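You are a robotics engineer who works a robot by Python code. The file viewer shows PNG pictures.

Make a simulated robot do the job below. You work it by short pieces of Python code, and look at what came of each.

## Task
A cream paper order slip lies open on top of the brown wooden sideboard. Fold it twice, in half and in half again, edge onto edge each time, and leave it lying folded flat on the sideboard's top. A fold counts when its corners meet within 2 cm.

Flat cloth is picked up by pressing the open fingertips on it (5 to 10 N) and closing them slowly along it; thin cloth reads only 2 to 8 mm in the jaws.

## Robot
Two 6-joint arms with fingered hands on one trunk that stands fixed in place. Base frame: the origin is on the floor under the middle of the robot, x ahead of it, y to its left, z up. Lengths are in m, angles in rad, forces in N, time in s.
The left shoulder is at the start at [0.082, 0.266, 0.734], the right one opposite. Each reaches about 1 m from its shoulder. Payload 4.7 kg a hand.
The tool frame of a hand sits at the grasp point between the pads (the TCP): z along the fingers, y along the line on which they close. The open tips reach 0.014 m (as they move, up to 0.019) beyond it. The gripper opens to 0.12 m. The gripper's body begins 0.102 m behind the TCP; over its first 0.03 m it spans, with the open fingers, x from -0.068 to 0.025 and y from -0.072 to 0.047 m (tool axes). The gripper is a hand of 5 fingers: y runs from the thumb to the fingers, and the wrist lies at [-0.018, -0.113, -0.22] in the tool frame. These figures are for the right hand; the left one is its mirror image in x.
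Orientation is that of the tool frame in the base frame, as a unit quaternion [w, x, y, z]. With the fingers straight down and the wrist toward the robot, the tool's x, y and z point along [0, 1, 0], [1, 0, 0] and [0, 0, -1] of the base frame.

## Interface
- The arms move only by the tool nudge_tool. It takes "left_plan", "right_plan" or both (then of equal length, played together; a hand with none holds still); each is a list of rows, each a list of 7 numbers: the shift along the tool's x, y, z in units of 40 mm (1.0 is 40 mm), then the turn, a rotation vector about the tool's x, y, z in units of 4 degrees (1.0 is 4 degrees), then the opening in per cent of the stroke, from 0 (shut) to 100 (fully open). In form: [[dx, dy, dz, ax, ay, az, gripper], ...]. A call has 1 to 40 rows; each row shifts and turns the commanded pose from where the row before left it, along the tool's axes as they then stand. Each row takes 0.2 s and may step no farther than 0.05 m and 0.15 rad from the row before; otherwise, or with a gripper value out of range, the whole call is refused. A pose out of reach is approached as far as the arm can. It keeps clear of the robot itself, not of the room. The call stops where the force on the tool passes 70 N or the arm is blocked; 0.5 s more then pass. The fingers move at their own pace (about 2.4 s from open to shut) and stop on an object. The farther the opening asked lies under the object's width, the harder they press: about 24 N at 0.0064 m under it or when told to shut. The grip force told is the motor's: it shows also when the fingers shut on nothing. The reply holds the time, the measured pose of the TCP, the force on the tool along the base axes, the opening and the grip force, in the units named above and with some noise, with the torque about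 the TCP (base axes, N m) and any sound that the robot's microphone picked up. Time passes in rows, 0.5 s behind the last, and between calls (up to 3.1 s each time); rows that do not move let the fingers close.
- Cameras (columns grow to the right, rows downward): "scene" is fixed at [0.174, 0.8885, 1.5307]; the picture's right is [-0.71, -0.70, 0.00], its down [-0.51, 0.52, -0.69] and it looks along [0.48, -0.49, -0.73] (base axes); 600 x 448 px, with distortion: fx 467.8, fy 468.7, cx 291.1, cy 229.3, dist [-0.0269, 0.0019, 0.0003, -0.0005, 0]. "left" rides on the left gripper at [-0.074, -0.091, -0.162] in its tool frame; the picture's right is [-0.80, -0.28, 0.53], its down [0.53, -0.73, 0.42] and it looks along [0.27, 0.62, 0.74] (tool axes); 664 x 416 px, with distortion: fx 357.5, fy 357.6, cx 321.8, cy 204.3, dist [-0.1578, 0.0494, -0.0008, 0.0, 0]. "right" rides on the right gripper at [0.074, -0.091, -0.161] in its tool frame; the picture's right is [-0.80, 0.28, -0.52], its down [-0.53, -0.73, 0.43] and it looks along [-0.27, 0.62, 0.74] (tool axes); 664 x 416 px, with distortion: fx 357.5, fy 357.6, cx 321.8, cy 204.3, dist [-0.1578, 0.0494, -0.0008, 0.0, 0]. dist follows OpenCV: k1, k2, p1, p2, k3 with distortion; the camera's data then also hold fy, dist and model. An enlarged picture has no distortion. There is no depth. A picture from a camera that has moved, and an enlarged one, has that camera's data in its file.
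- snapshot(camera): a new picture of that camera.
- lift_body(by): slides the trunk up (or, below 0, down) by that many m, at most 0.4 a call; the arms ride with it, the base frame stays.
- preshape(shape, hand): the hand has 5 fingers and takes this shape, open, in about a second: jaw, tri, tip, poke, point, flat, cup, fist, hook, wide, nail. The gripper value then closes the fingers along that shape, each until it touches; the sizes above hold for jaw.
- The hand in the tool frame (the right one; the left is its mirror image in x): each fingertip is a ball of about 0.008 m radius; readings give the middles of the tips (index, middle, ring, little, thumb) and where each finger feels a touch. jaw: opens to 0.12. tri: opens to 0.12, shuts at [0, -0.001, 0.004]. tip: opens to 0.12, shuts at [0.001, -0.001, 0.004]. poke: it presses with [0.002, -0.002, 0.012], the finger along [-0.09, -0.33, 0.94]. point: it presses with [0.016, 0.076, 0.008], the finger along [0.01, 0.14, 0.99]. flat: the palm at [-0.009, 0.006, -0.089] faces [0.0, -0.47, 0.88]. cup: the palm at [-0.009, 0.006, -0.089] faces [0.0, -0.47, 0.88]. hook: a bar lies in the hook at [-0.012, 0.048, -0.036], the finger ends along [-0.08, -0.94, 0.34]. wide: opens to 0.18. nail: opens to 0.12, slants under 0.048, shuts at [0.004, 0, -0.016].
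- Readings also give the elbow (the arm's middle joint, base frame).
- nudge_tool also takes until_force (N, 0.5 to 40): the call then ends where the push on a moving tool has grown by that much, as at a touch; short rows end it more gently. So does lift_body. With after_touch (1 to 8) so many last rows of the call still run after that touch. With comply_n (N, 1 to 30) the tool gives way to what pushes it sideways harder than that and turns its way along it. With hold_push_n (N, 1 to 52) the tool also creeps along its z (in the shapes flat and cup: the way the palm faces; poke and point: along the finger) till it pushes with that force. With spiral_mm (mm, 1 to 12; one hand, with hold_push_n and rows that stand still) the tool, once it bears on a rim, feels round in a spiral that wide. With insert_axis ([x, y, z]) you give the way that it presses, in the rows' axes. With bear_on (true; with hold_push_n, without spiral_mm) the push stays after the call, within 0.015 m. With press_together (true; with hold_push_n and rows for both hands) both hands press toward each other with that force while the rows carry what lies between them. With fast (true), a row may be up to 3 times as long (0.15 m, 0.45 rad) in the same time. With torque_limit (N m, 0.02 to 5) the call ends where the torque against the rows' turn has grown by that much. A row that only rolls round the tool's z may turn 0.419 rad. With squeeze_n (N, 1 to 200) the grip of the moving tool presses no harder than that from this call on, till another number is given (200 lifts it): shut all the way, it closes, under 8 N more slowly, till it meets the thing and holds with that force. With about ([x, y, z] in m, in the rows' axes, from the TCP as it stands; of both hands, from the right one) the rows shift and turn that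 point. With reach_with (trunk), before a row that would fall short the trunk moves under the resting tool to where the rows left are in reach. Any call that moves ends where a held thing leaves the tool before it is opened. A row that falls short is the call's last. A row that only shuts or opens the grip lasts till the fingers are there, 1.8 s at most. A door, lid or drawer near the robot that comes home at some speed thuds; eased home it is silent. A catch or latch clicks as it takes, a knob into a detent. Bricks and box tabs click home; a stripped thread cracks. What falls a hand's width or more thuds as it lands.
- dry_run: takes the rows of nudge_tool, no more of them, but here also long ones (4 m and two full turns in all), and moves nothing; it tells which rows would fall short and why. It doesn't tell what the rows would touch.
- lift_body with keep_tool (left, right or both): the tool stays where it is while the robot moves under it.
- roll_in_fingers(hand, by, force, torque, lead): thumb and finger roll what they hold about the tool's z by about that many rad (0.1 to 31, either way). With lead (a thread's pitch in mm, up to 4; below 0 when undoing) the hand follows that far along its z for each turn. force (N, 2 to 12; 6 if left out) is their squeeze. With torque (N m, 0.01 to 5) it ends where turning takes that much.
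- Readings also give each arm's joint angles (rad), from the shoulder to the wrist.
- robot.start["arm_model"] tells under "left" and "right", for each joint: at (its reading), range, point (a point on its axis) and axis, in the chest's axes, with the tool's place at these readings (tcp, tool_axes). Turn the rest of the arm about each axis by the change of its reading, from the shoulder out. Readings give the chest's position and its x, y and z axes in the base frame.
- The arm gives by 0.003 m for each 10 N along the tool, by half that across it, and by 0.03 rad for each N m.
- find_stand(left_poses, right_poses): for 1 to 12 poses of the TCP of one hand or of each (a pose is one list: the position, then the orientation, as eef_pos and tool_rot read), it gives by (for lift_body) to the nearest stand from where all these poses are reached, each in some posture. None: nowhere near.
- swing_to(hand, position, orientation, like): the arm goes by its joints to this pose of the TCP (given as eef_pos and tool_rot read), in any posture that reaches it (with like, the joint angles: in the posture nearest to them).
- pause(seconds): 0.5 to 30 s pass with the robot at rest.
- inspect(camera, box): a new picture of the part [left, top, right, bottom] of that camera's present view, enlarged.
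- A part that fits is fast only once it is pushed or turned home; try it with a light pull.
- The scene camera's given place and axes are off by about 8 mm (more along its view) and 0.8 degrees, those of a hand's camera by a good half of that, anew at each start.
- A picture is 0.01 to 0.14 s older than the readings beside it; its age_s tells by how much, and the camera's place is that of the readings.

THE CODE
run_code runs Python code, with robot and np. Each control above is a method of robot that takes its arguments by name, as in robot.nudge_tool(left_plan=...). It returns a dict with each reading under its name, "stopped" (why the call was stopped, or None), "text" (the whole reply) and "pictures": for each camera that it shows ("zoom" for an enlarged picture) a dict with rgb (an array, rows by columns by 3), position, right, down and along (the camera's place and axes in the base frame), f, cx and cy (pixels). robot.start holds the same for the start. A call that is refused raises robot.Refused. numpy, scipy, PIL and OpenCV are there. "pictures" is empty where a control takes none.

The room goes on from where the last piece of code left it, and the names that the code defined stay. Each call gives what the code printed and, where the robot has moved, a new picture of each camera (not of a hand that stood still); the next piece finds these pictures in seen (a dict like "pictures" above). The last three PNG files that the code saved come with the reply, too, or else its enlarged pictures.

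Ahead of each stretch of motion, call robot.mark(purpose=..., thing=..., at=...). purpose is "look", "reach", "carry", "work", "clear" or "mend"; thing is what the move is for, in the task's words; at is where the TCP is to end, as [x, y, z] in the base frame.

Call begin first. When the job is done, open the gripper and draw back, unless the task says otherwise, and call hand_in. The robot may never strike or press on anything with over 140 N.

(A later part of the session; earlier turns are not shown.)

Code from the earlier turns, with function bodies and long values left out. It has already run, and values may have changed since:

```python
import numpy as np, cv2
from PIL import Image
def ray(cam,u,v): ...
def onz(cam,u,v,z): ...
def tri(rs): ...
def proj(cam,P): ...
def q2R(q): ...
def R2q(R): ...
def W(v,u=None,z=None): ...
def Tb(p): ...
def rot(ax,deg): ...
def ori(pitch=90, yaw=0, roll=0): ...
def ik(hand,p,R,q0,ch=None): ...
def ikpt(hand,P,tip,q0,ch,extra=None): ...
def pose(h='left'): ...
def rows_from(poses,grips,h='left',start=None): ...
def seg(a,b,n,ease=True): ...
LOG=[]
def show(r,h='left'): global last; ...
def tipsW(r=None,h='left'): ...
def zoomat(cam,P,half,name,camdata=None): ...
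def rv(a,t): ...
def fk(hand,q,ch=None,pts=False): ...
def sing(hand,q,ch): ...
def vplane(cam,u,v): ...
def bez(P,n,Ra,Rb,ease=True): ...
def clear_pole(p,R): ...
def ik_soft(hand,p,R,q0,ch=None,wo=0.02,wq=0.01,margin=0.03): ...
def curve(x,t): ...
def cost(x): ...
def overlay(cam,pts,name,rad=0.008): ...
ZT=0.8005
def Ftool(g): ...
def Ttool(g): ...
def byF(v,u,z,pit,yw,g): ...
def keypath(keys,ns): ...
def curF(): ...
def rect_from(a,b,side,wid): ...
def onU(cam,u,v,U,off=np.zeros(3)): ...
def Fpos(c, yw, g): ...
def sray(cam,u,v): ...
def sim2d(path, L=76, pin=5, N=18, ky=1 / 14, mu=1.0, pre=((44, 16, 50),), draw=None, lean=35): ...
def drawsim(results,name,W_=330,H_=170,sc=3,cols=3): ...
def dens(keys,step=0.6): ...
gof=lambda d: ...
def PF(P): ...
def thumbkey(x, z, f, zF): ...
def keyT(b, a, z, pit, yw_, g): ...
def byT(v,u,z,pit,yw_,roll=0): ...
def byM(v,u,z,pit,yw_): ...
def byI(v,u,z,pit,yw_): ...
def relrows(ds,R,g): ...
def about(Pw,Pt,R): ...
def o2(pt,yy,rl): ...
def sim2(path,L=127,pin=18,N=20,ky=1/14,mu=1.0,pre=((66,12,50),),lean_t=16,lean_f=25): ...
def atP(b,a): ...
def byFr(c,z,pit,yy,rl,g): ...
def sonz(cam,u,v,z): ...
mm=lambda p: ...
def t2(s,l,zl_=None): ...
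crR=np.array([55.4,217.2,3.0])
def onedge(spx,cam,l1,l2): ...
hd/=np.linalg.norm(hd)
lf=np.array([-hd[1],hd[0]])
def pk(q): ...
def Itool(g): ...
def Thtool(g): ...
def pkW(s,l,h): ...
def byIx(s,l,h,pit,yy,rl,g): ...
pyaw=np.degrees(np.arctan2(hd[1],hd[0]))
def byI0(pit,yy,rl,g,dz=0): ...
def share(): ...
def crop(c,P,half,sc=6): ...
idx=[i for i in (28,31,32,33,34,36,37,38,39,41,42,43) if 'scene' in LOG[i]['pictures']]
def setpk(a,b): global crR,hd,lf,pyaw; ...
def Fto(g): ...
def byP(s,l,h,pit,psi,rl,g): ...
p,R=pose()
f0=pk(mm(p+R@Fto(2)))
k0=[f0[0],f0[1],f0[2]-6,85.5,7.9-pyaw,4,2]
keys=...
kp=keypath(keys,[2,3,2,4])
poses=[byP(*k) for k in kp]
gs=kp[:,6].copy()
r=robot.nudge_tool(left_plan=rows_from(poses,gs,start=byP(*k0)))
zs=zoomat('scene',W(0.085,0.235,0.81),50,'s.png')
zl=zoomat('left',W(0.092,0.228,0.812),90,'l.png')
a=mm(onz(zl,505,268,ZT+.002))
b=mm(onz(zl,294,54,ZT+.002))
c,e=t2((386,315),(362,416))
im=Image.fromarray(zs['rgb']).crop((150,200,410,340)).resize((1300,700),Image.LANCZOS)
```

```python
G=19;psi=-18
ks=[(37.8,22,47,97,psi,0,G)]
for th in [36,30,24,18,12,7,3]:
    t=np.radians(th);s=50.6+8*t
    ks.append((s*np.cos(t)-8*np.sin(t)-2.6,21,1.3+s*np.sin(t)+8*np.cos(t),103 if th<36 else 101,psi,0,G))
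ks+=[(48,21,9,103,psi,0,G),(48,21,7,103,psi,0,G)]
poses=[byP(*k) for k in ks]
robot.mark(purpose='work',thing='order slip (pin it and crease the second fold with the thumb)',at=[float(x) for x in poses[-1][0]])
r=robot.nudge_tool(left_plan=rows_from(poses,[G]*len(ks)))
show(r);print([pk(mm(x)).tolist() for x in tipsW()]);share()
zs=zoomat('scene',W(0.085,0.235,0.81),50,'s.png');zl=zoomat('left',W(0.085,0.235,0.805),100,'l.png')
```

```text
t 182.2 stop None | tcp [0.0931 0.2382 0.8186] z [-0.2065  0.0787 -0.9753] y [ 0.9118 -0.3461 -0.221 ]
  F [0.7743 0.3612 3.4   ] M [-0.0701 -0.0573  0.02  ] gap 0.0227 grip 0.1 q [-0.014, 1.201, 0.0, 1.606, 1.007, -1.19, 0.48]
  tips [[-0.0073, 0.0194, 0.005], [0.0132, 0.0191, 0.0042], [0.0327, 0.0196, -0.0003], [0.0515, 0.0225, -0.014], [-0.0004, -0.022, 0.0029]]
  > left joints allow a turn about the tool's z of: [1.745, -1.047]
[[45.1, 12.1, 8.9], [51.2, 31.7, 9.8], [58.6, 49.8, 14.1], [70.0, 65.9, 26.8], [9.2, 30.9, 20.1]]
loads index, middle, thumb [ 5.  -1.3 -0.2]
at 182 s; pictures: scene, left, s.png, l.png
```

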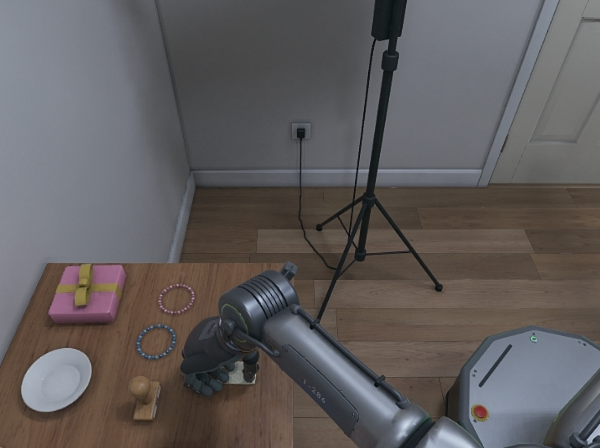

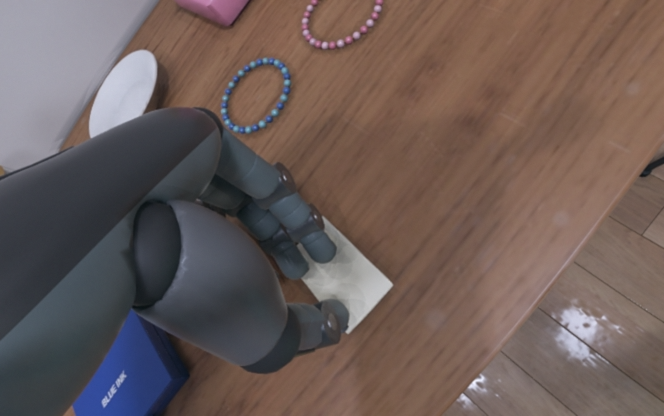

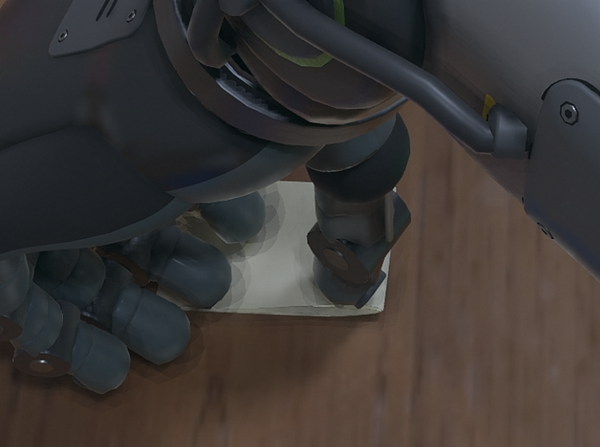

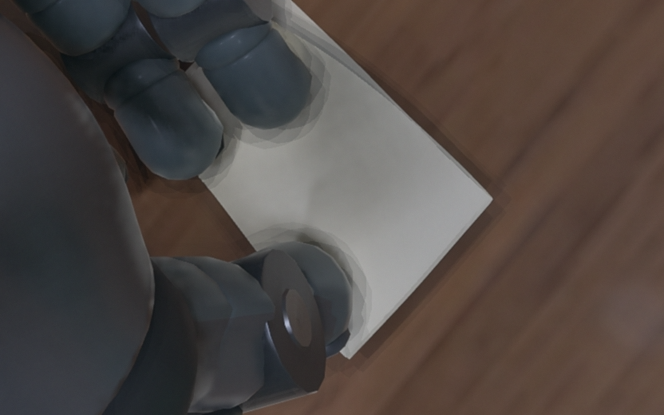

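```python
c,e=t2((383,311),(350,359));print('crL',pk(c),e)
for h in (.001,.003): print('crR',pk(mm(onz(zl,492,200,ZT+h))),pk(mm(onz(zl,290,0,ZT+h))))
Rc=poses[-1][1];pc=poses[-1][0]
ks=[]
for pit in [101,97.5,94,91,89.5,89.5,89.5,89.5]:
    ks.append((48-8*np.radians(103-pit),21,7,pit,psi,-1.5*min(1,(103-pit)/9),G))
poses2=[byP(*k) for k in ks]
r=robot.nudge_tool(left_plan=rows_from(poses2,[G]*len(ks),start=(pc,Rc)),hold_push_n=28)
show(r);print([pk(mm(x)).tolist() for x in tipsW()]);share()
zs=zoomat('scene',W(0.085,0.235,0.81),50,'s.png');zl=zoomat('left',W(0.085,0.235,0.805),100,'l.png')
```

```text
crL [ 1.2 37.4  2.7] [0.1 0.1]
crR [2.3 0.3 1. ] [57.   0.7  1. ]
crR [ 1.8 -0.   3. ] [55.9  0.5  3. ]
t 184.4 stop None | tcp [0.0875 0.2375 0.815 ] z [ 0.0066 -0.0211 -0.9998] y [ 0.9334 -0.3585  0.0137]
  F [-0.1792  3.8168 29.3   ] M [0.1465 0.2065 0.02  ] gap 0.0213 grip 0.1 q [-0.192, 1.232, 0.0, 1.738, 0.834, -0.88, 0.675]
  tips [[-0.0082, 0.0199, 0.0041], [0.0126, 0.0204, 0.0048], [0.0327, 0.0196, -0.0003], [0.0515, 0.0225, -0.014], [-0.0002, -0.0176, 0.0035]]
  > left_mean force: [-1.86, 3.66, 28.41]
  > left_touch: [-, -, -, -, [-0.0043, -0.022, 0.0156]]
  > right_mean force: [-0.39, 0.02, 0.03]
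  > left joints allow a turn about the tool's z of: [2.269, -1.396]
[[41.3, 9.5, 10.8], [48.2, 29.1, 9.8], [53.6, 48.5, 14.5], [62.1, 65.8, 27.9], [8.0, 28.8, 10.8]]
loads index, middle, thumb [ 3.3  4.3 21.7]
at 184 s; pictures: scene, right, left, s.png, l.png
```

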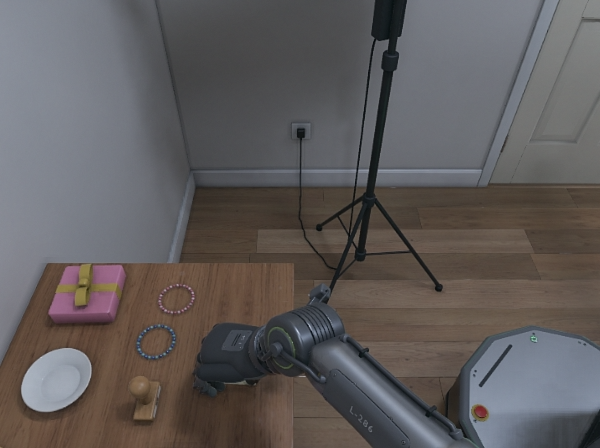

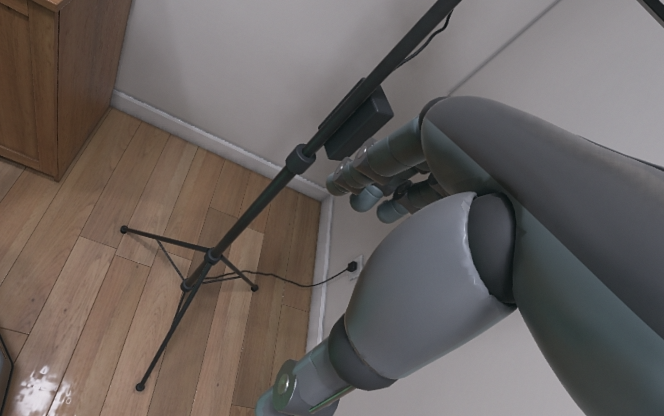

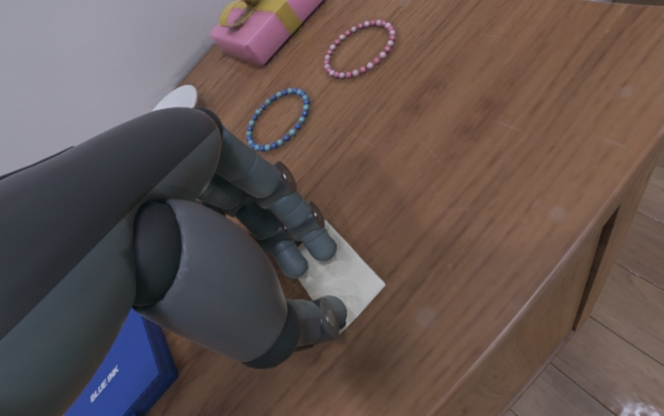

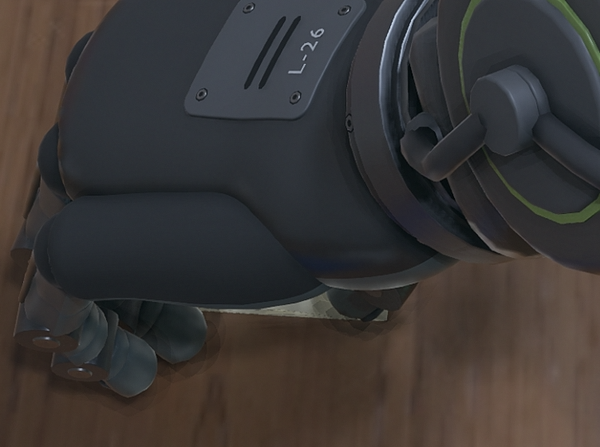

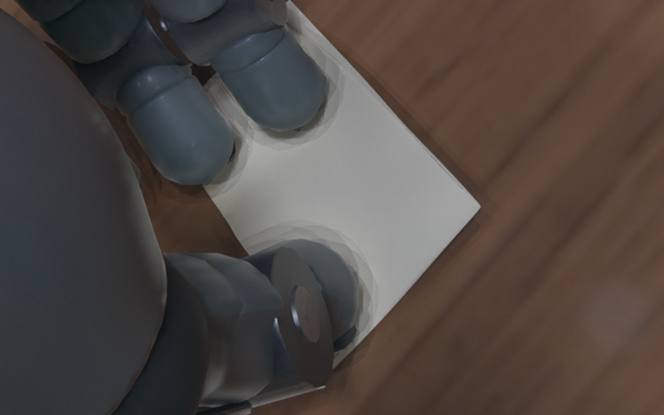

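```python
k_last=ks[-1]
ks=[];gs=[]
for pit,g in [(91,19),(92.3,19),(92.3,21.5),(92.1,24),(91.9,26.5),(91.7,29),(91.5,31),(91.5,31),(91.5,31)]:
    ks.append((k_last[0],21,7,pit,psi,-1.0,g));gs.append(g)
poses3=[byP(*k) for k in ks]
gs=[19]+gs[:-1]
r=robot.nudge_tool(left_plan=rows_from(poses3,gs,start=poses2[-1]),hold_push_n=30)
show(r);print([pk(mm(x)).tolist() for x in tipsW()]);share()
zs=zoomat('scene',W(0.085,0.235,0.81),50,'s.png');zl=zoomat('left',W(0.08,0.235,0.805),100,'l.png')
```

```text
t 186.8 stop None | tcp [0.0827 0.2383 0.8134] z [-0.0042 -0.0091 -0.9999] y [ 0.9325 -0.3613 -0.0006]
  F [ 2.1786  1.3651 27.3   ] M [-0.2501 -0.455   0.04  ] gap 0.0389 grip 9.0 q [-0.199, 1.236, 0.0, 1.752, 0.834, -0.895, 0.681]
  tips [[-0.0064, 0.0257, 0.0031], [0.0128, 0.0261, 0.003], [0.0331, 0.0244, 0.0005], [0.0511, 0.0277, -0.0143], [-0.0011, -0.0208, 0.0022]]
  > left_mean force: [-3.5, 1.92, 29.23]
  > left_touch: [-, -, -, -, [-0.0051, -0.0232, 0.0138]]
  > right_mean force: [-0.01, -0.24, -0.06]
  > left joints allow a turn about the tool's z of: [2.269, -1.396]
[[42.3, 10.0, 9.8], [48.8, 28.1, 9.8], [53.5, 47.9, 12.1], [62.4, 64.1, 26.7], [-0.1, 29.5, 10.7]]
loads index, middle, thumb [19.7  3.2  4.4]
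at 187 s; pictures: scene, left, s.png, l.png
```

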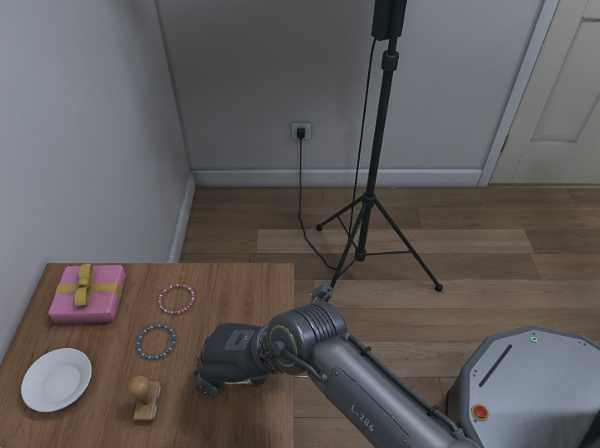

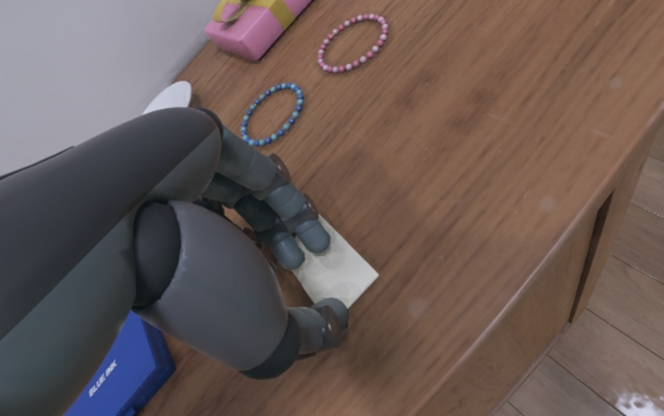

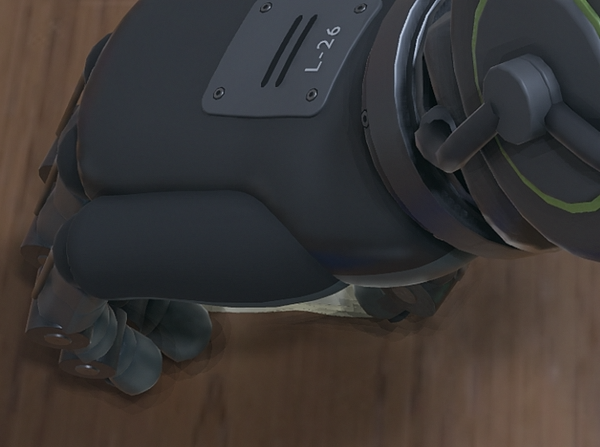

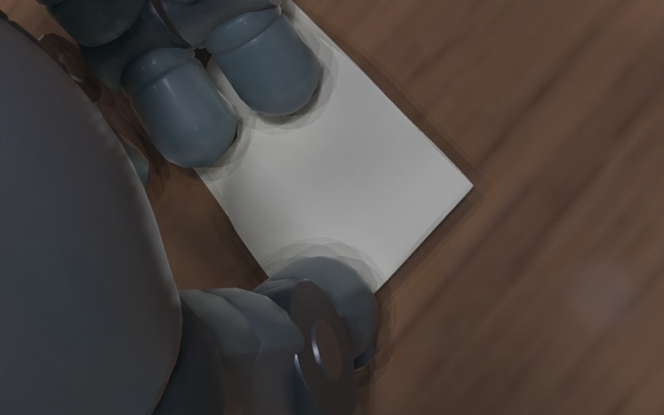

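```python
k0=[k_last[0],20.5,1.2,91.5,psi,-1,31]
keys=[k0,[k0[0],20.5,5,93,psi,-1,35],[k0[0],20.5,12,95,psi,-1,37],[k0[0]-8,20.5,36,95,psi,0,37],[34,19,52,96,-9,0,26],[34,17.5,53,97,-3,0,18]]
kp=keypath(keys,[2,1,2,2,2])
poses=[byP(*k) for k in kp]
robot.mark(purpose='work',thing='order slip (move on to the middle of the second crease)',at=[float(x) for x in poses[-1][0]])
gs=kp[:,6].copy();gs[0]=35;gs[1]=37
r=robot.nudge_tool(left_plan=rows_from(poses,gs,start=byP(*k0)))
show(r);print([pk(mm(x)).tolist() for x in tipsW()])
zs=zoomat('scene',W(0.085,0.235,0.81),50,'s.png');zl=zoomat('left',W(0.092,0.228,0.812),90,'l.png')
```

```text
t 189.2 stop None | tcp [0.0767 0.2318 0.8531] z [-0.1235  0.0127 -0.9923] y [ 0.9871 -0.1014 -0.1241]
  F [ 0.1456 -0.4228  0.5   ] M [-0.021  -0.0214 -0.03  ] gap 0.0231 grip 0.0 q [-0.094, 1.279, 0.0, 1.82, 0.845, -1.232, 0.963]
  tips [[-0.007, 0.0183, 0.0053], [0.0128, 0.0197, 0.0044], [0.0323, 0.0199, 0.0002], [0.0499, 0.0234, -0.0139], [0.0, -0.021, 0.0026]]
  > left joints allow a turn about the tool's z of: [2.269, -0.873]
[[31.5, 9.3, 45.1], [33.9, 29.1, 45.8], [35.6, 48.5, 49.9], [41.8, 65.8, 63.5], [-6.9, 18.3, 52.6]]
at 189 s; pictures: scene, right, left, s.png, l.png
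```

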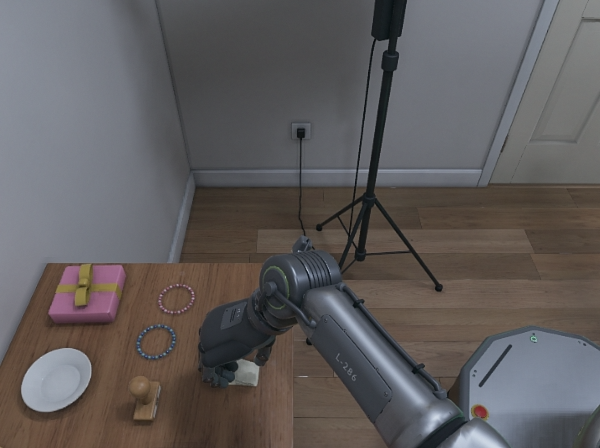

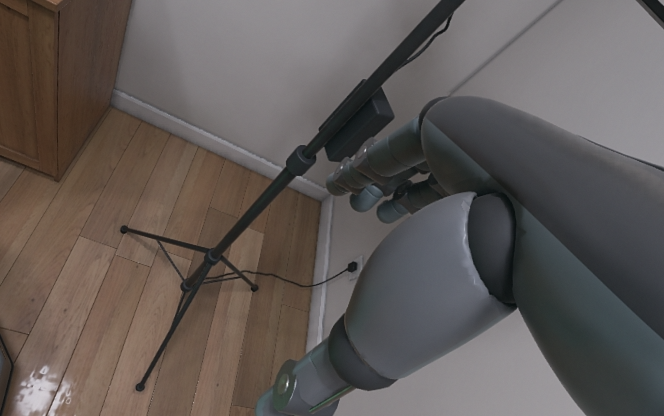

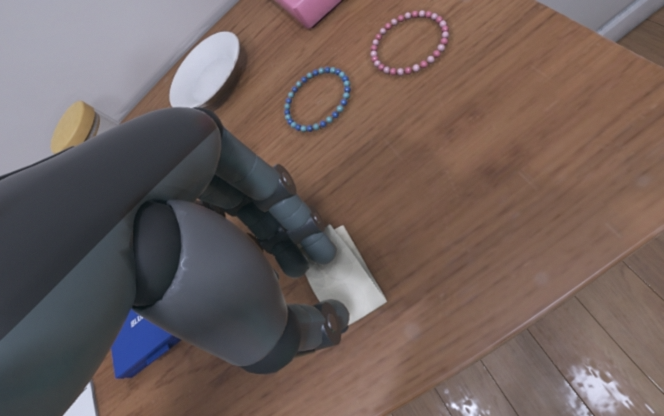

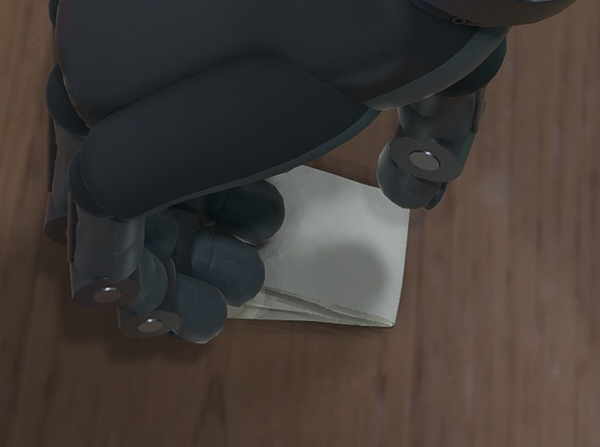

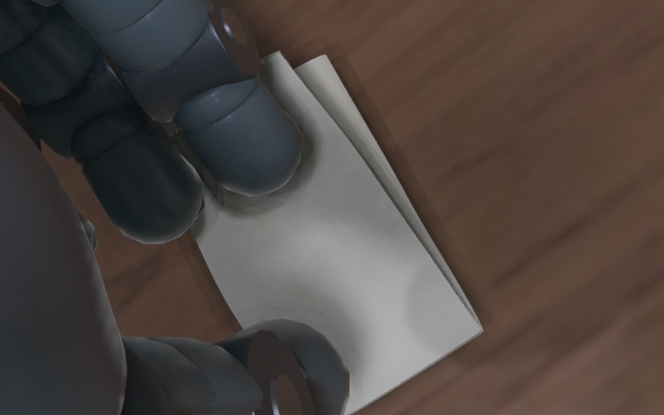

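```python
a=mm(onz(zl,483,330,ZT+.002));b=mm(onz(zl,326,54,ZT+.002));c=mm(sonz(zs,394,327,ZT+.001))
print(a,b,c,np.linalg.norm(a-b))
setpk(a,b);print(pyaw)
for h in (.01,.015,.02,.025,.03,.035):
    q=pk(mm(onz(zl,279,51,ZT+h)));print(q,np.round(np.linalg.norm(q-[0,0,2]),1))
for s_ in [(264,287),(300,297),(320,303)]:
    print('L edge',pk(onedge(s_,zl,(193,235),(228,305))))
for s_ in [(303,166),(340,177),(378,188)]:
    print('R edge',pk(onedge(s_,zl,(360,154),(470,315))))
print('crL',pk(c));print([pk(mm(x)).tolist() for x in tipsW()])
im=Image.fromarray(zs['rgb']).crop((200,220,420,345)).resize((1320,750),Image.LANCZOS);im.save('a.png')
```

```text
[ 59.4 217.6   2. ] [123.4 216.2   2. ] [ 61.4 256.5   1. ] 64.01531066862051
-1.2531453191430175
[66.5  6.3 10. ] 67.3
[63.5  4.8 15. ] 65.0
[60.6  3.4 20. ] 63.3
[57.7  2.  25. ] 62.1
[54.7  0.6 30. ] 61.5
[51.7 -0.9 35. ] 61.3
L edge [35.9 36.3 17.9]
L edge [26.2 37.4 14.5]
L edge [20.9 38.  12.5]
R edge [29.  -0.4 16.7]
R edge [18.9  0.  11.5]
R edge [8.5 0.3 6.1]
crL [ 1.1 38.9  1. ]
[[33.9, 6.1, 45.1], [36.9, 25.8, 45.8], [39.2, 45.2, 49.9], [45.8, 62.3, 63.5], [-4.2, 16.2, 52.6]]
at 189 s; pictures: a.png
```

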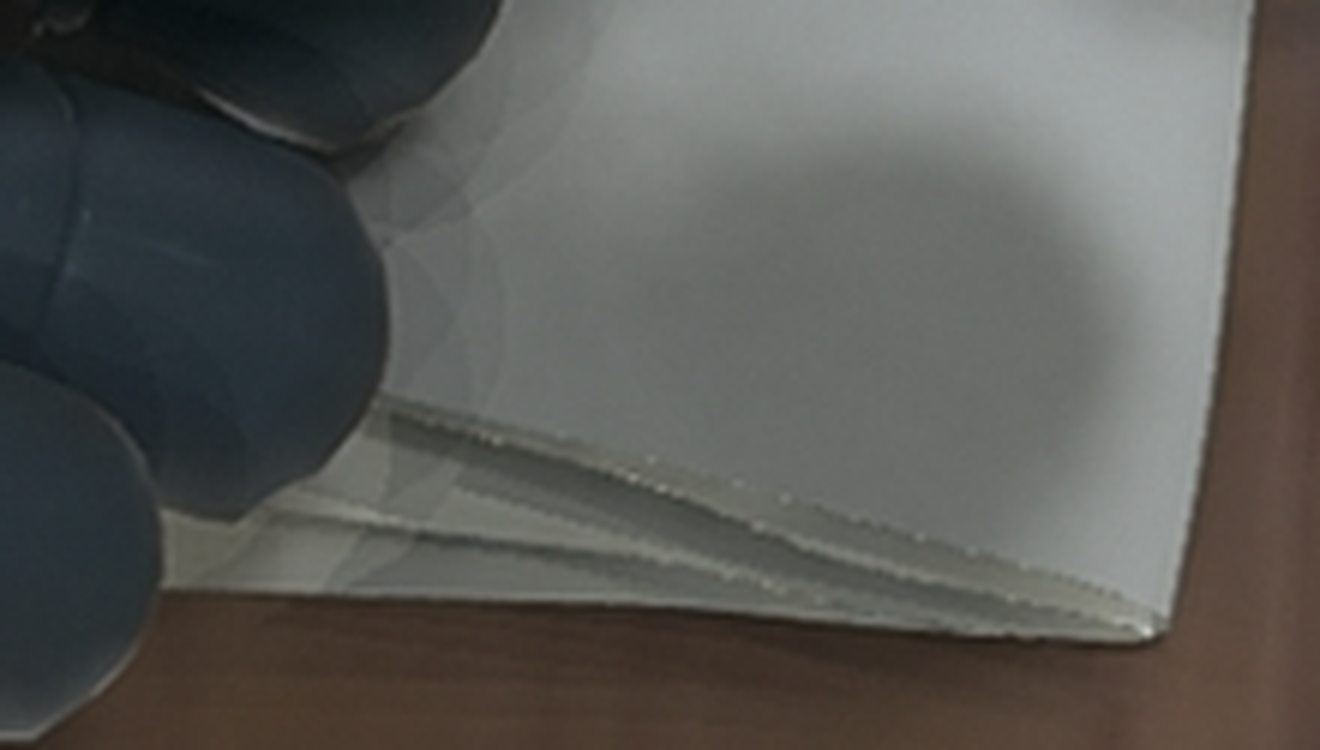

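```python
def land(sF,lF,psi,G,th0,pre=[]):
    ks=list(pre)
    ths=np.linspace(th0,3,max(3,int(round(th0/6.5))+1))
    for i,th in enumerate(ths):
        t=np.radians(th);s=sF+8*t
        ks.append((s*np.cos(t)-8*np.sin(t),lF,1.3+s*np.sin(t)+8*np.cos(t),98,psi,-1,G))
    ks+=[(sF,lF,8.5,98,psi,-1,G),(sF,lF,5.5,98,psi,-1,G)]
    return ks
G=18;psi=-4.7
ks=land(46.5,16.7,psi,G,28,pre=[(38.5,16.4,39,97.5,psi,0,G)])
poses=[byP(*k) for k in ks]
robot.mark(purpose='work',thing='order slip (pin it and crease the second fold with the thumb)',at=[float(x) for x in poses[-1][0]])
r=robot.nudge_tool(left_plan=rows_from(poses,[G]*len(ks)))
show(r);print([pk(mm(x)).tolist() for x in tipsW()]);share()
zs=zoomat('scene',W(0.085,0.235,0.81),50,'s.png');zl=zoomat('left',W(0.085,0.235,0.805),100,'l.png')
```

```text
t 191.1 stop None | tcp [0.0887 0.2312 0.8167] z [-0.1325 -0.0033 -0.9912] y [ 0.986  -0.1025 -0.1314]
  F [0.1316 0.9913 6.1   ] M [-0.0344 -0.0923  0.    ] gap 0.0208 grip 0.0 q [-0.061, 1.182, 0.0, 1.723, 0.803, -1.206, 0.873]
  tips [[-0.007, 0.0183, 0.0053], [0.0137, 0.0189, 0.0043], [0.0323, 0.0199, 0.0002], [0.0497, 0.0219, -0.0136], [0.0007, -0.0193, 0.0044]]
  > left joints allow a turn about the tool's z of: [2.269, -1.047]
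[[45.9, 5.7, 8.7], [48.2, 26.4, 9.2], [51.2, 44.8, 12.8], [56.4, 62.0, 26.0], [9.4, 16.5, 14.4]]
loads index, middle, thumb [5.7 0.1 0.3]
at 191 s; pictures: scene, left, s.png, l.png
```

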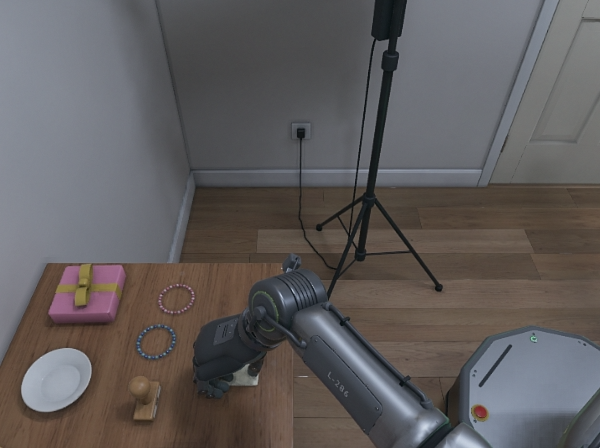

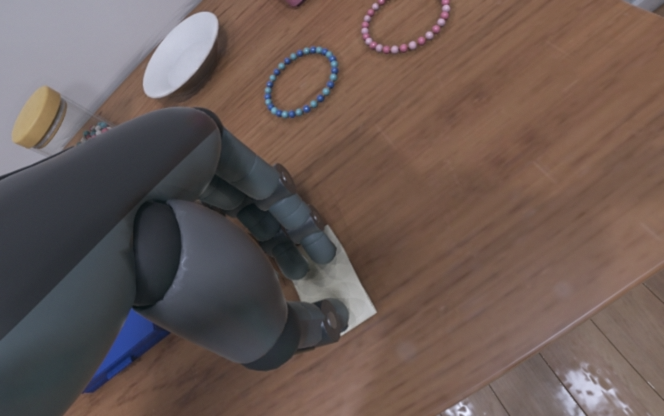

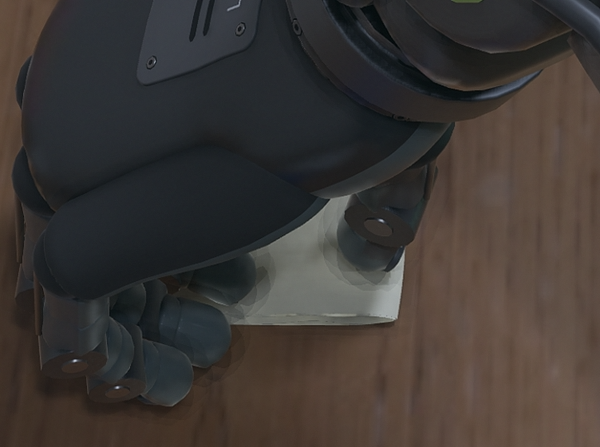

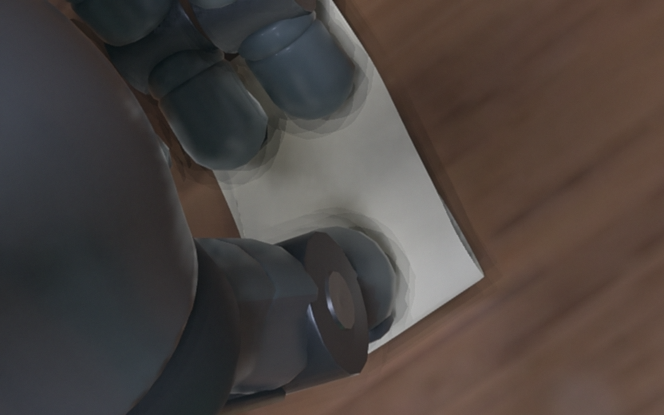

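```python
def stroke(kl,start,g0,g1,rl=-2.5,F=30):
    sF,lF,h,p0,psi=kl[:5]
    seq=[(95.5,g0),(92.5,g0),(90.5,g0),(90.3,g0),(90.3,g0)]
    n=int(round((g1-g0)/2.3))
    for i in range(1,n+1): seq.append((90.3-0.6*i/n,g0+(g1-g0)*i/n))
    ks=[(sF-8*np.radians(p0-pit),lF,h,pit,psi,rl,g) for pit,g in seq]
    ps=[byP(*k) for k in ks]
    r=robot.nudge_tool(left_plan=rows_from(ps,[k[-1] for k in ks],start=start),hold_push_n=F)
    return r,ks,ps
r,ks2,poses2=stroke(ks[-1],poses[-1],18,34)
show(r);print([pk(mm(x)).tolist() for x in tipsW()]);share()
zs=zoomat('scene',W(0.085,0.235,0.81),50,'s.png');zl=zoomat('left',W(0.08,0.235,0.805),100,'l.png')
```

```text
t 194.1 stop None | tcp [0.0777 0.2301 0.815 ] z [ 0.0104 -0.0409 -0.9991] y [ 0.9944 -0.1047  0.0147]
  F [ 3.954   0.6049 32.2   ] M [0.0965 0.2555 0.1   ] gap 0.0516 grip 0.0 q [-0.166, 1.178, 0.0, 1.831, 0.634, -1.087, 1.023]
  tips [[-0.0081, 0.0355, 0.0046], [0.013, 0.0317, 0.0038], [0.0323, 0.0304, -0.0006], [0.0508, 0.0317, -0.0133], [-0.0027, -0.0357, 0.004]]
  > left_touch: [-, -, -, -, [-0.0068, -0.0402, 0.0148]]
  > left joints allow a turn about the tool's z of: [2.618, -1.222]
[[52.8, 1.7, 10.7], [50.7, 23.0, 10.7], [51.0, 42.5, 14.3], [53.7, 61.4, 26.2], [-17.7, 13.0, 10.1]]
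loads index, middle, thumb [ 2.1 10.2 19.9]
at 194 s; pictures: scene, left, s.png, l.png
```

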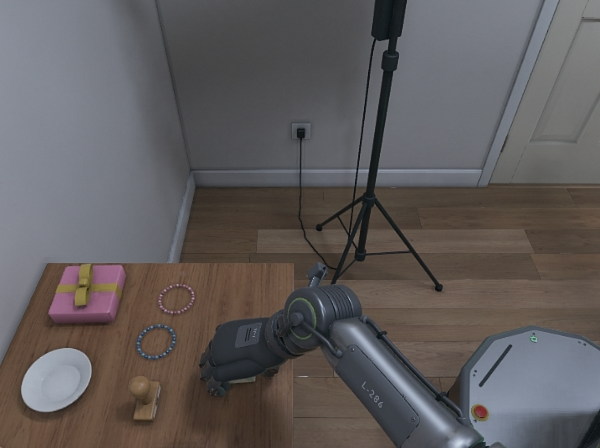

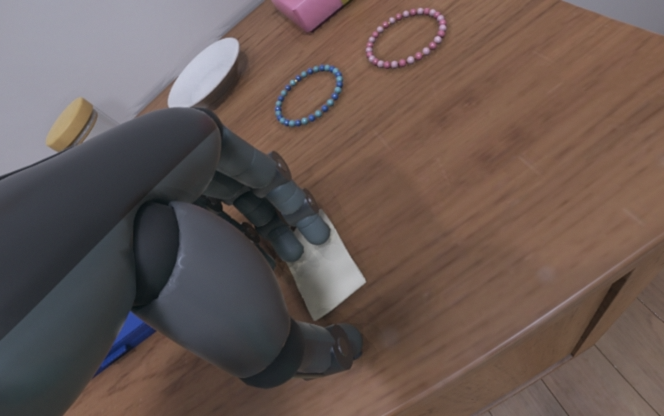

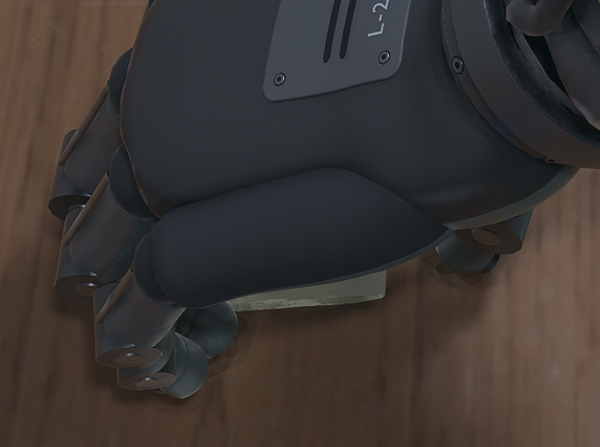

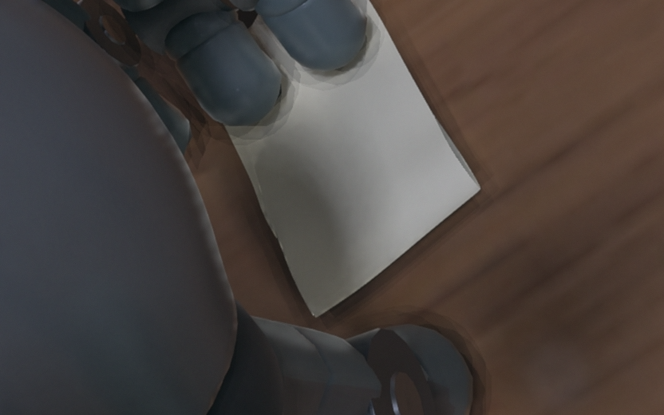

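```python
kl=ks2[-1]
k0=[kl[0],kl[1],1.0,kl[3],psi,-2.5,34]
keys=[k0,[k0[0],kl[1],12,92,psi,-2,34],[k0[0]-5,kl[1],34,94,psi,0,34],[38,14.5,46,96,psi+8,0,24],[38,13,46,97,psi+15,0,18]]
kp=keypath(keys,[2,2,2,2])
poses=[byP(*k) for k in kp]
robot.mark(purpose='work',thing='order slip (move on to the closed corner of the second crease)',at=[float(x) for x in poses[-1][0]])
gs=[34,34,34,34,28,22,18,18]
r=robot.nudge_tool(left_plan=rows_from(poses,gs,start=byP(*k0)))
show(r);print([pk(mm(x)).tolist() for x in tipsW()])
zs=zoomat('scene',W(0.085,0.235,0.81),50,'s.png');zl=zoomat('left',W(0.092,0.228,0.812),90,'l.png')
```

```text
t 196.8 stop None | tcp [0.0784 0.2234 0.8467] z [-0.1203 -0.0194 -0.9926] y [ 0.9803  0.1557 -0.1218]
  F [ 0.0686  0.2128 -0.4   ] M [-0.0143  0.014  -0.03  ] gap 0.0223 grip 0.1 q [-0.014, 1.183, 0.0, 1.829, 0.707, -1.443, 1.178]
  tips [[-0.0077, 0.0181, 0.0041], [0.0128, 0.0187, 0.0045], [0.0326, 0.0202, 0.0001], [0.0504, 0.0226, -0.0137], [0.0001, -0.0183, 0.003]]
  > left joints allow a turn about the tool's z of: [2.443, -0.698]
[[37.5, 1.7, 39.9], [34.3, 22.0, 39.5], [32.8, 41.8, 43.6], [33.6, 60.0, 57.0], [0.6, 3.0, 45.5]]
at 197 s; pictures: scene, right, left, s.png, l.png
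```

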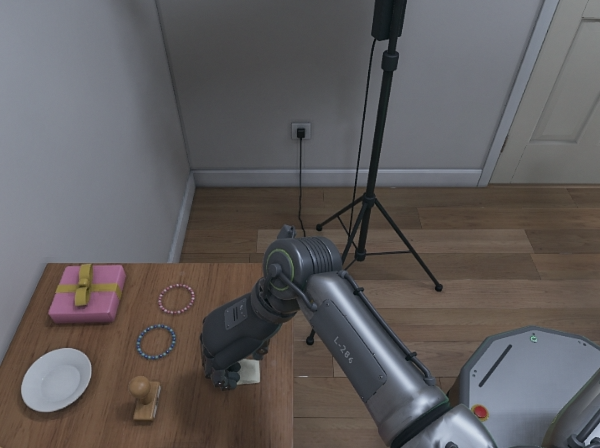

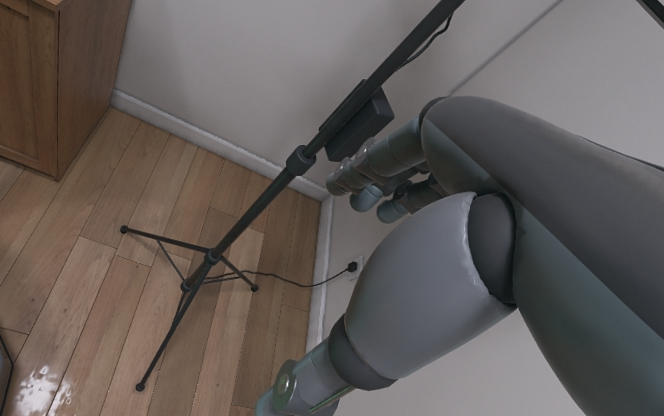

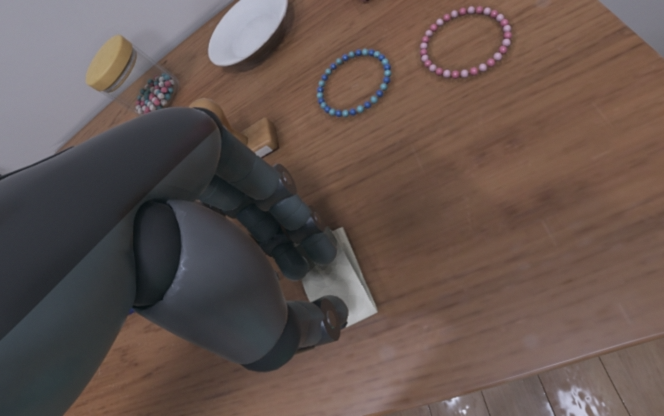

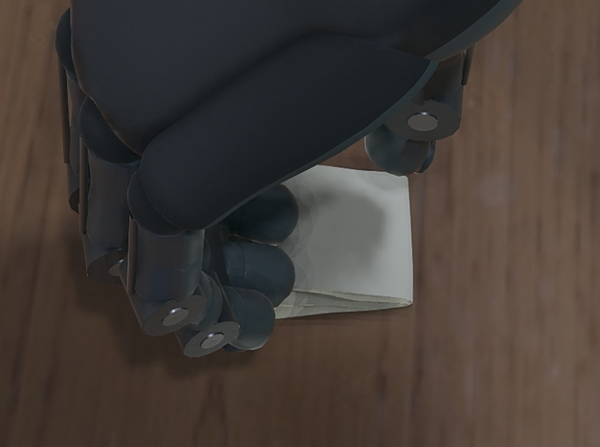

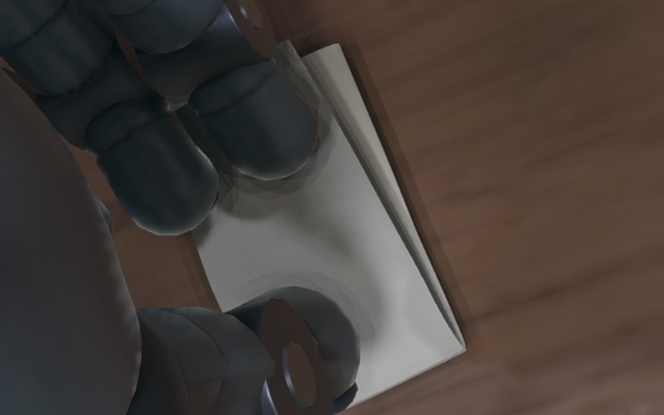

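```python
a,e=t2((408,177),(466,349));b=mm(onz(zl,339,43,ZT+.002));c=mm(sonz(zs,413,303,ZT+.001))
print(a,e,b,c,np.linalg.norm(a-b))
setpk(a,b);print(pyaw)
for h in (.01,.015,.02,.025,.03):
    q=pk(mm(onz(zl,289,40,ZT+h)));print(q,np.round(np.linalg.norm(q-[0,0,2]),1))
for s_ in [(296,289),(320,291),(340,293)]:
    print('L edge',pk(onedge(s_,zl,(192,235),(221,310))))
for s_ in [(320,165),(345,168),(380,172)]:
    print('R edge',pk(onedge(s_,zl,(345,140),(440,305))))
print('crL',pk(c));print([pk(mm(x)).tolist() for x in tipsW()])
im=Image.fromarray(zs['rgb']).crop((220,220,440,345)).resize((1320,750),Image.LANCZOS);im.save('a.png')
```

```text
[ 60.5 213.4   4.8] [0.9 0.9] [125.5 222.1   2. ] [ 56.6 249.5   1. ] 65.63939365960049
7.623510647241688
[67.6  6.8 10. ] 68.4
[64.8  5.  15. ] 66.3
[62.1  3.3 20. ] 64.7
[59.3  1.5 25. ] 63.6
[56.6 -0.2 30. ] 63.1
L edge [32.  36.1 17.4]
L edge [25.6 36.6 15.6]
L edge [20.3 37.1 13.9]
R edge [23.4 -0.4 16.3]
R edge [16.5 -0.4 13.1]
R edge [ 6.9 -0.3  8.5]
crL [ 0.9 36.3  1. ]
[[36.8, 0.2, 39.9], [36.8, 20.7, 39.5], [38.3, 40.6, 43.6], [41.9, 58.5, 57.0], [0.6, 7.2, 45.5]]
at 197 s; pictures: a.png
```

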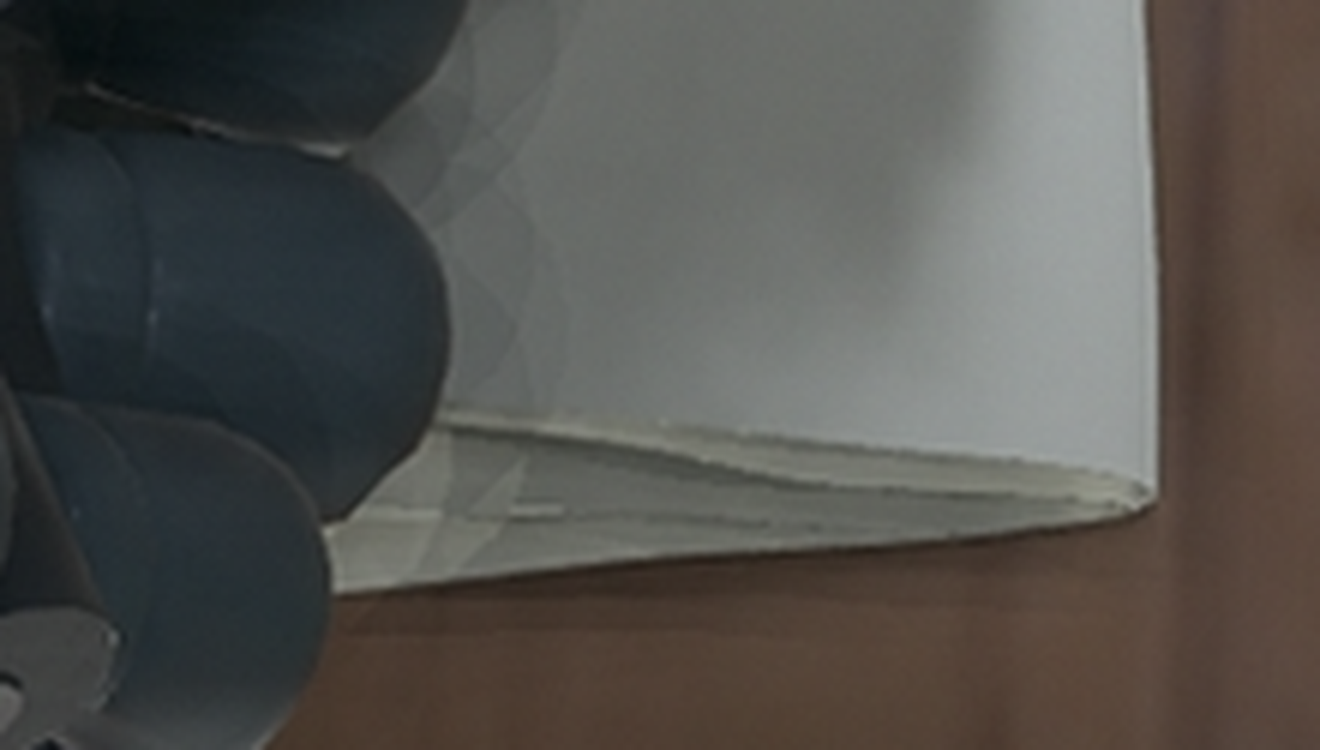

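```python
G=7;psi=13
ks=land(44,16.5,psi,G,26,pre=[(36.5,12.5,39.5,97.3,5.5,0,12),(37,15.5,38,97.7,10.5,-0.5,G),(38,16.5,35,98,psi,-1,G)])
poses=[byP(*k) for k in ks]
robot.mark(purpose='work',thing='order slip (pin it and crease its closed corner with the thumb)',at=[float(x) for x in poses[-1][0]])
r=robot.nudge_tool(left_plan=rows_from(poses,[G]*len(ks)))
show(r);print([pk(mm(x)).tolist() for x in tipsW()]);share()
zs=zoomat('scene',W(0.085,0.235,0.81),50,'s.png');zl=zoomat('left',W(0.088,0.225,0.805),100,'l.png')
```

```text
t 199.3 stop None | tcp [0.0931 0.2271 0.8159] z [-0.1175 -0.0645 -0.991 ] y [ 0.9292  0.3451 -0.1326]
  F [ 2.124  -0.2618  8.    ] M [-0.034  -0.1347  0.01  ] gap 0.0082 grip 0.0 q [0.035, 1.087, 0.0, 1.731, 0.611, -1.508, 1.283]
  tips [[-0.0073, 0.0121, 0.0052], [0.013, 0.0121, 0.0039], [0.0326, 0.0133, 0.0011], [0.0497, 0.0159, -0.0144], [-0.0008, -0.0141, 0.004]]
  > left joints allow a turn about the tool's z of: [2.793, -0.698]
[[46.8, 4.5, 8.8], [42.5, 24.4, 9.7], [39.6, 43.9, 11.9], [40.3, 61.9, 26.6], [20.3, 5.3, 13.3]]
loads index, middle, thumb [ 8.3 -0.3  0. ]
at 199 s; pictures: scene, left, s.png, l.png
```

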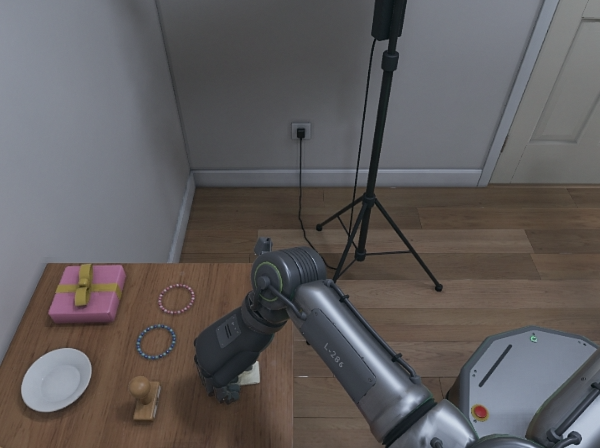

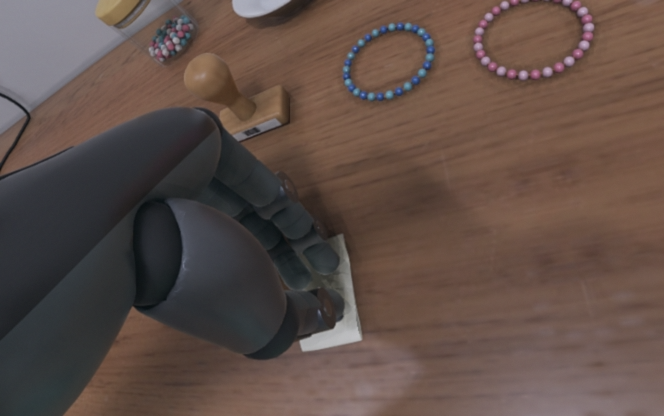

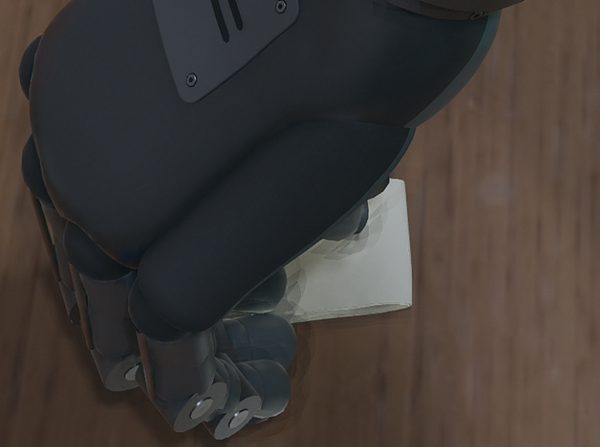

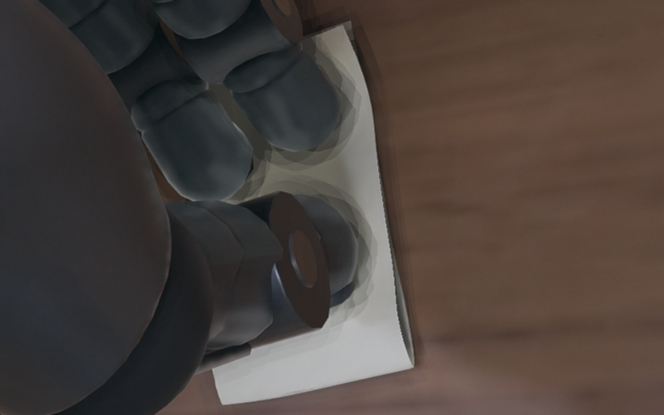

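```python
for h in (.002,): print([pk(mm(onz(zl,u,v,ZT+h))).tolist() for u,v in [(414,366),(395,260),(377,150)]])
def stroke(kl,start,g0,g1,rl=-2.0,F=32,pa=91,pb=90.4):
    sF,lF,h,p0,psi=kl[:5]
    seq=[(95.5,g0),(92.8,g0),(pa,g0),(pa,g0),(pa,g0)]
    n=int((g1-g0)/3.0)
    for i in range(1,n+1): seq.append((pa+(pb-pa)*i/n,g0+(g1-g0)*i/n))
    ks=[(sF-8*np.radians(p0-pit),lF,h,pit,psi,rl,g) for pit,g in seq]
    ps=[byP(*k) for k in ks]
    r=robot.nudge_tool(left_plan=rows_from(ps,[k[-1] for k in ks],start=start),hold_push_n=F)
    return r,ks,ps
r,ks2,poses2=stroke(ks[-1],poses[-1],7,32,rl=-1.5)
show(r);print([pk(mm(x)).tolist() for x in tipsW()]);share()
zs=zoomat('scene',W(0.085,0.235,0.81),50,'s.png');zl=zoomat('left',W(0.08,0.225,0.805),100,'l.png')
```

```text
[[-0.7, -0.9, 2.0], [16.6, -1.2, 2.0], [36.0, -2.0, 2.0]]
t 202.6 stop None | tcp [0.0776 0.2207 0.8155] z [ 0.0252 -0.0241 -0.9994] y [0.9365 0.3503 0.0152]
  F [ 3.5284  0.7421 33.7   ] M [ 0.107  -0.0909  0.07  ] gap 0.0513 grip 0.1 q [-0.012, 1.019, 0.0, 1.859, 0.398, -1.538, 1.353]
  tips [[-0.0069, 0.0357, 0.0064], [0.013, 0.0336, 0.0056], [0.0331, 0.0283, 0.0009], [0.0516, 0.0299, -0.014], [-0.0011, -0.0381, 0.0041]]
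  > left_touch: [-, -, -, -, [-0.0039, -0.0419, 0.0135]]
  > left joints allow a turn about the tool's z of: [2.967, -0.698]
[[54.4, 6.0, 9.4], [47.8, 25.0, 9.5], [38.1, 43.5, 13.5], [35.3, 62.3, 27.8], [-18.9, -4.7, 10.4]]
loads index, middle, thumb [ 7.3 11.4 15. ]
at 203 s; pictures: scene, left, s.png, l.png
```

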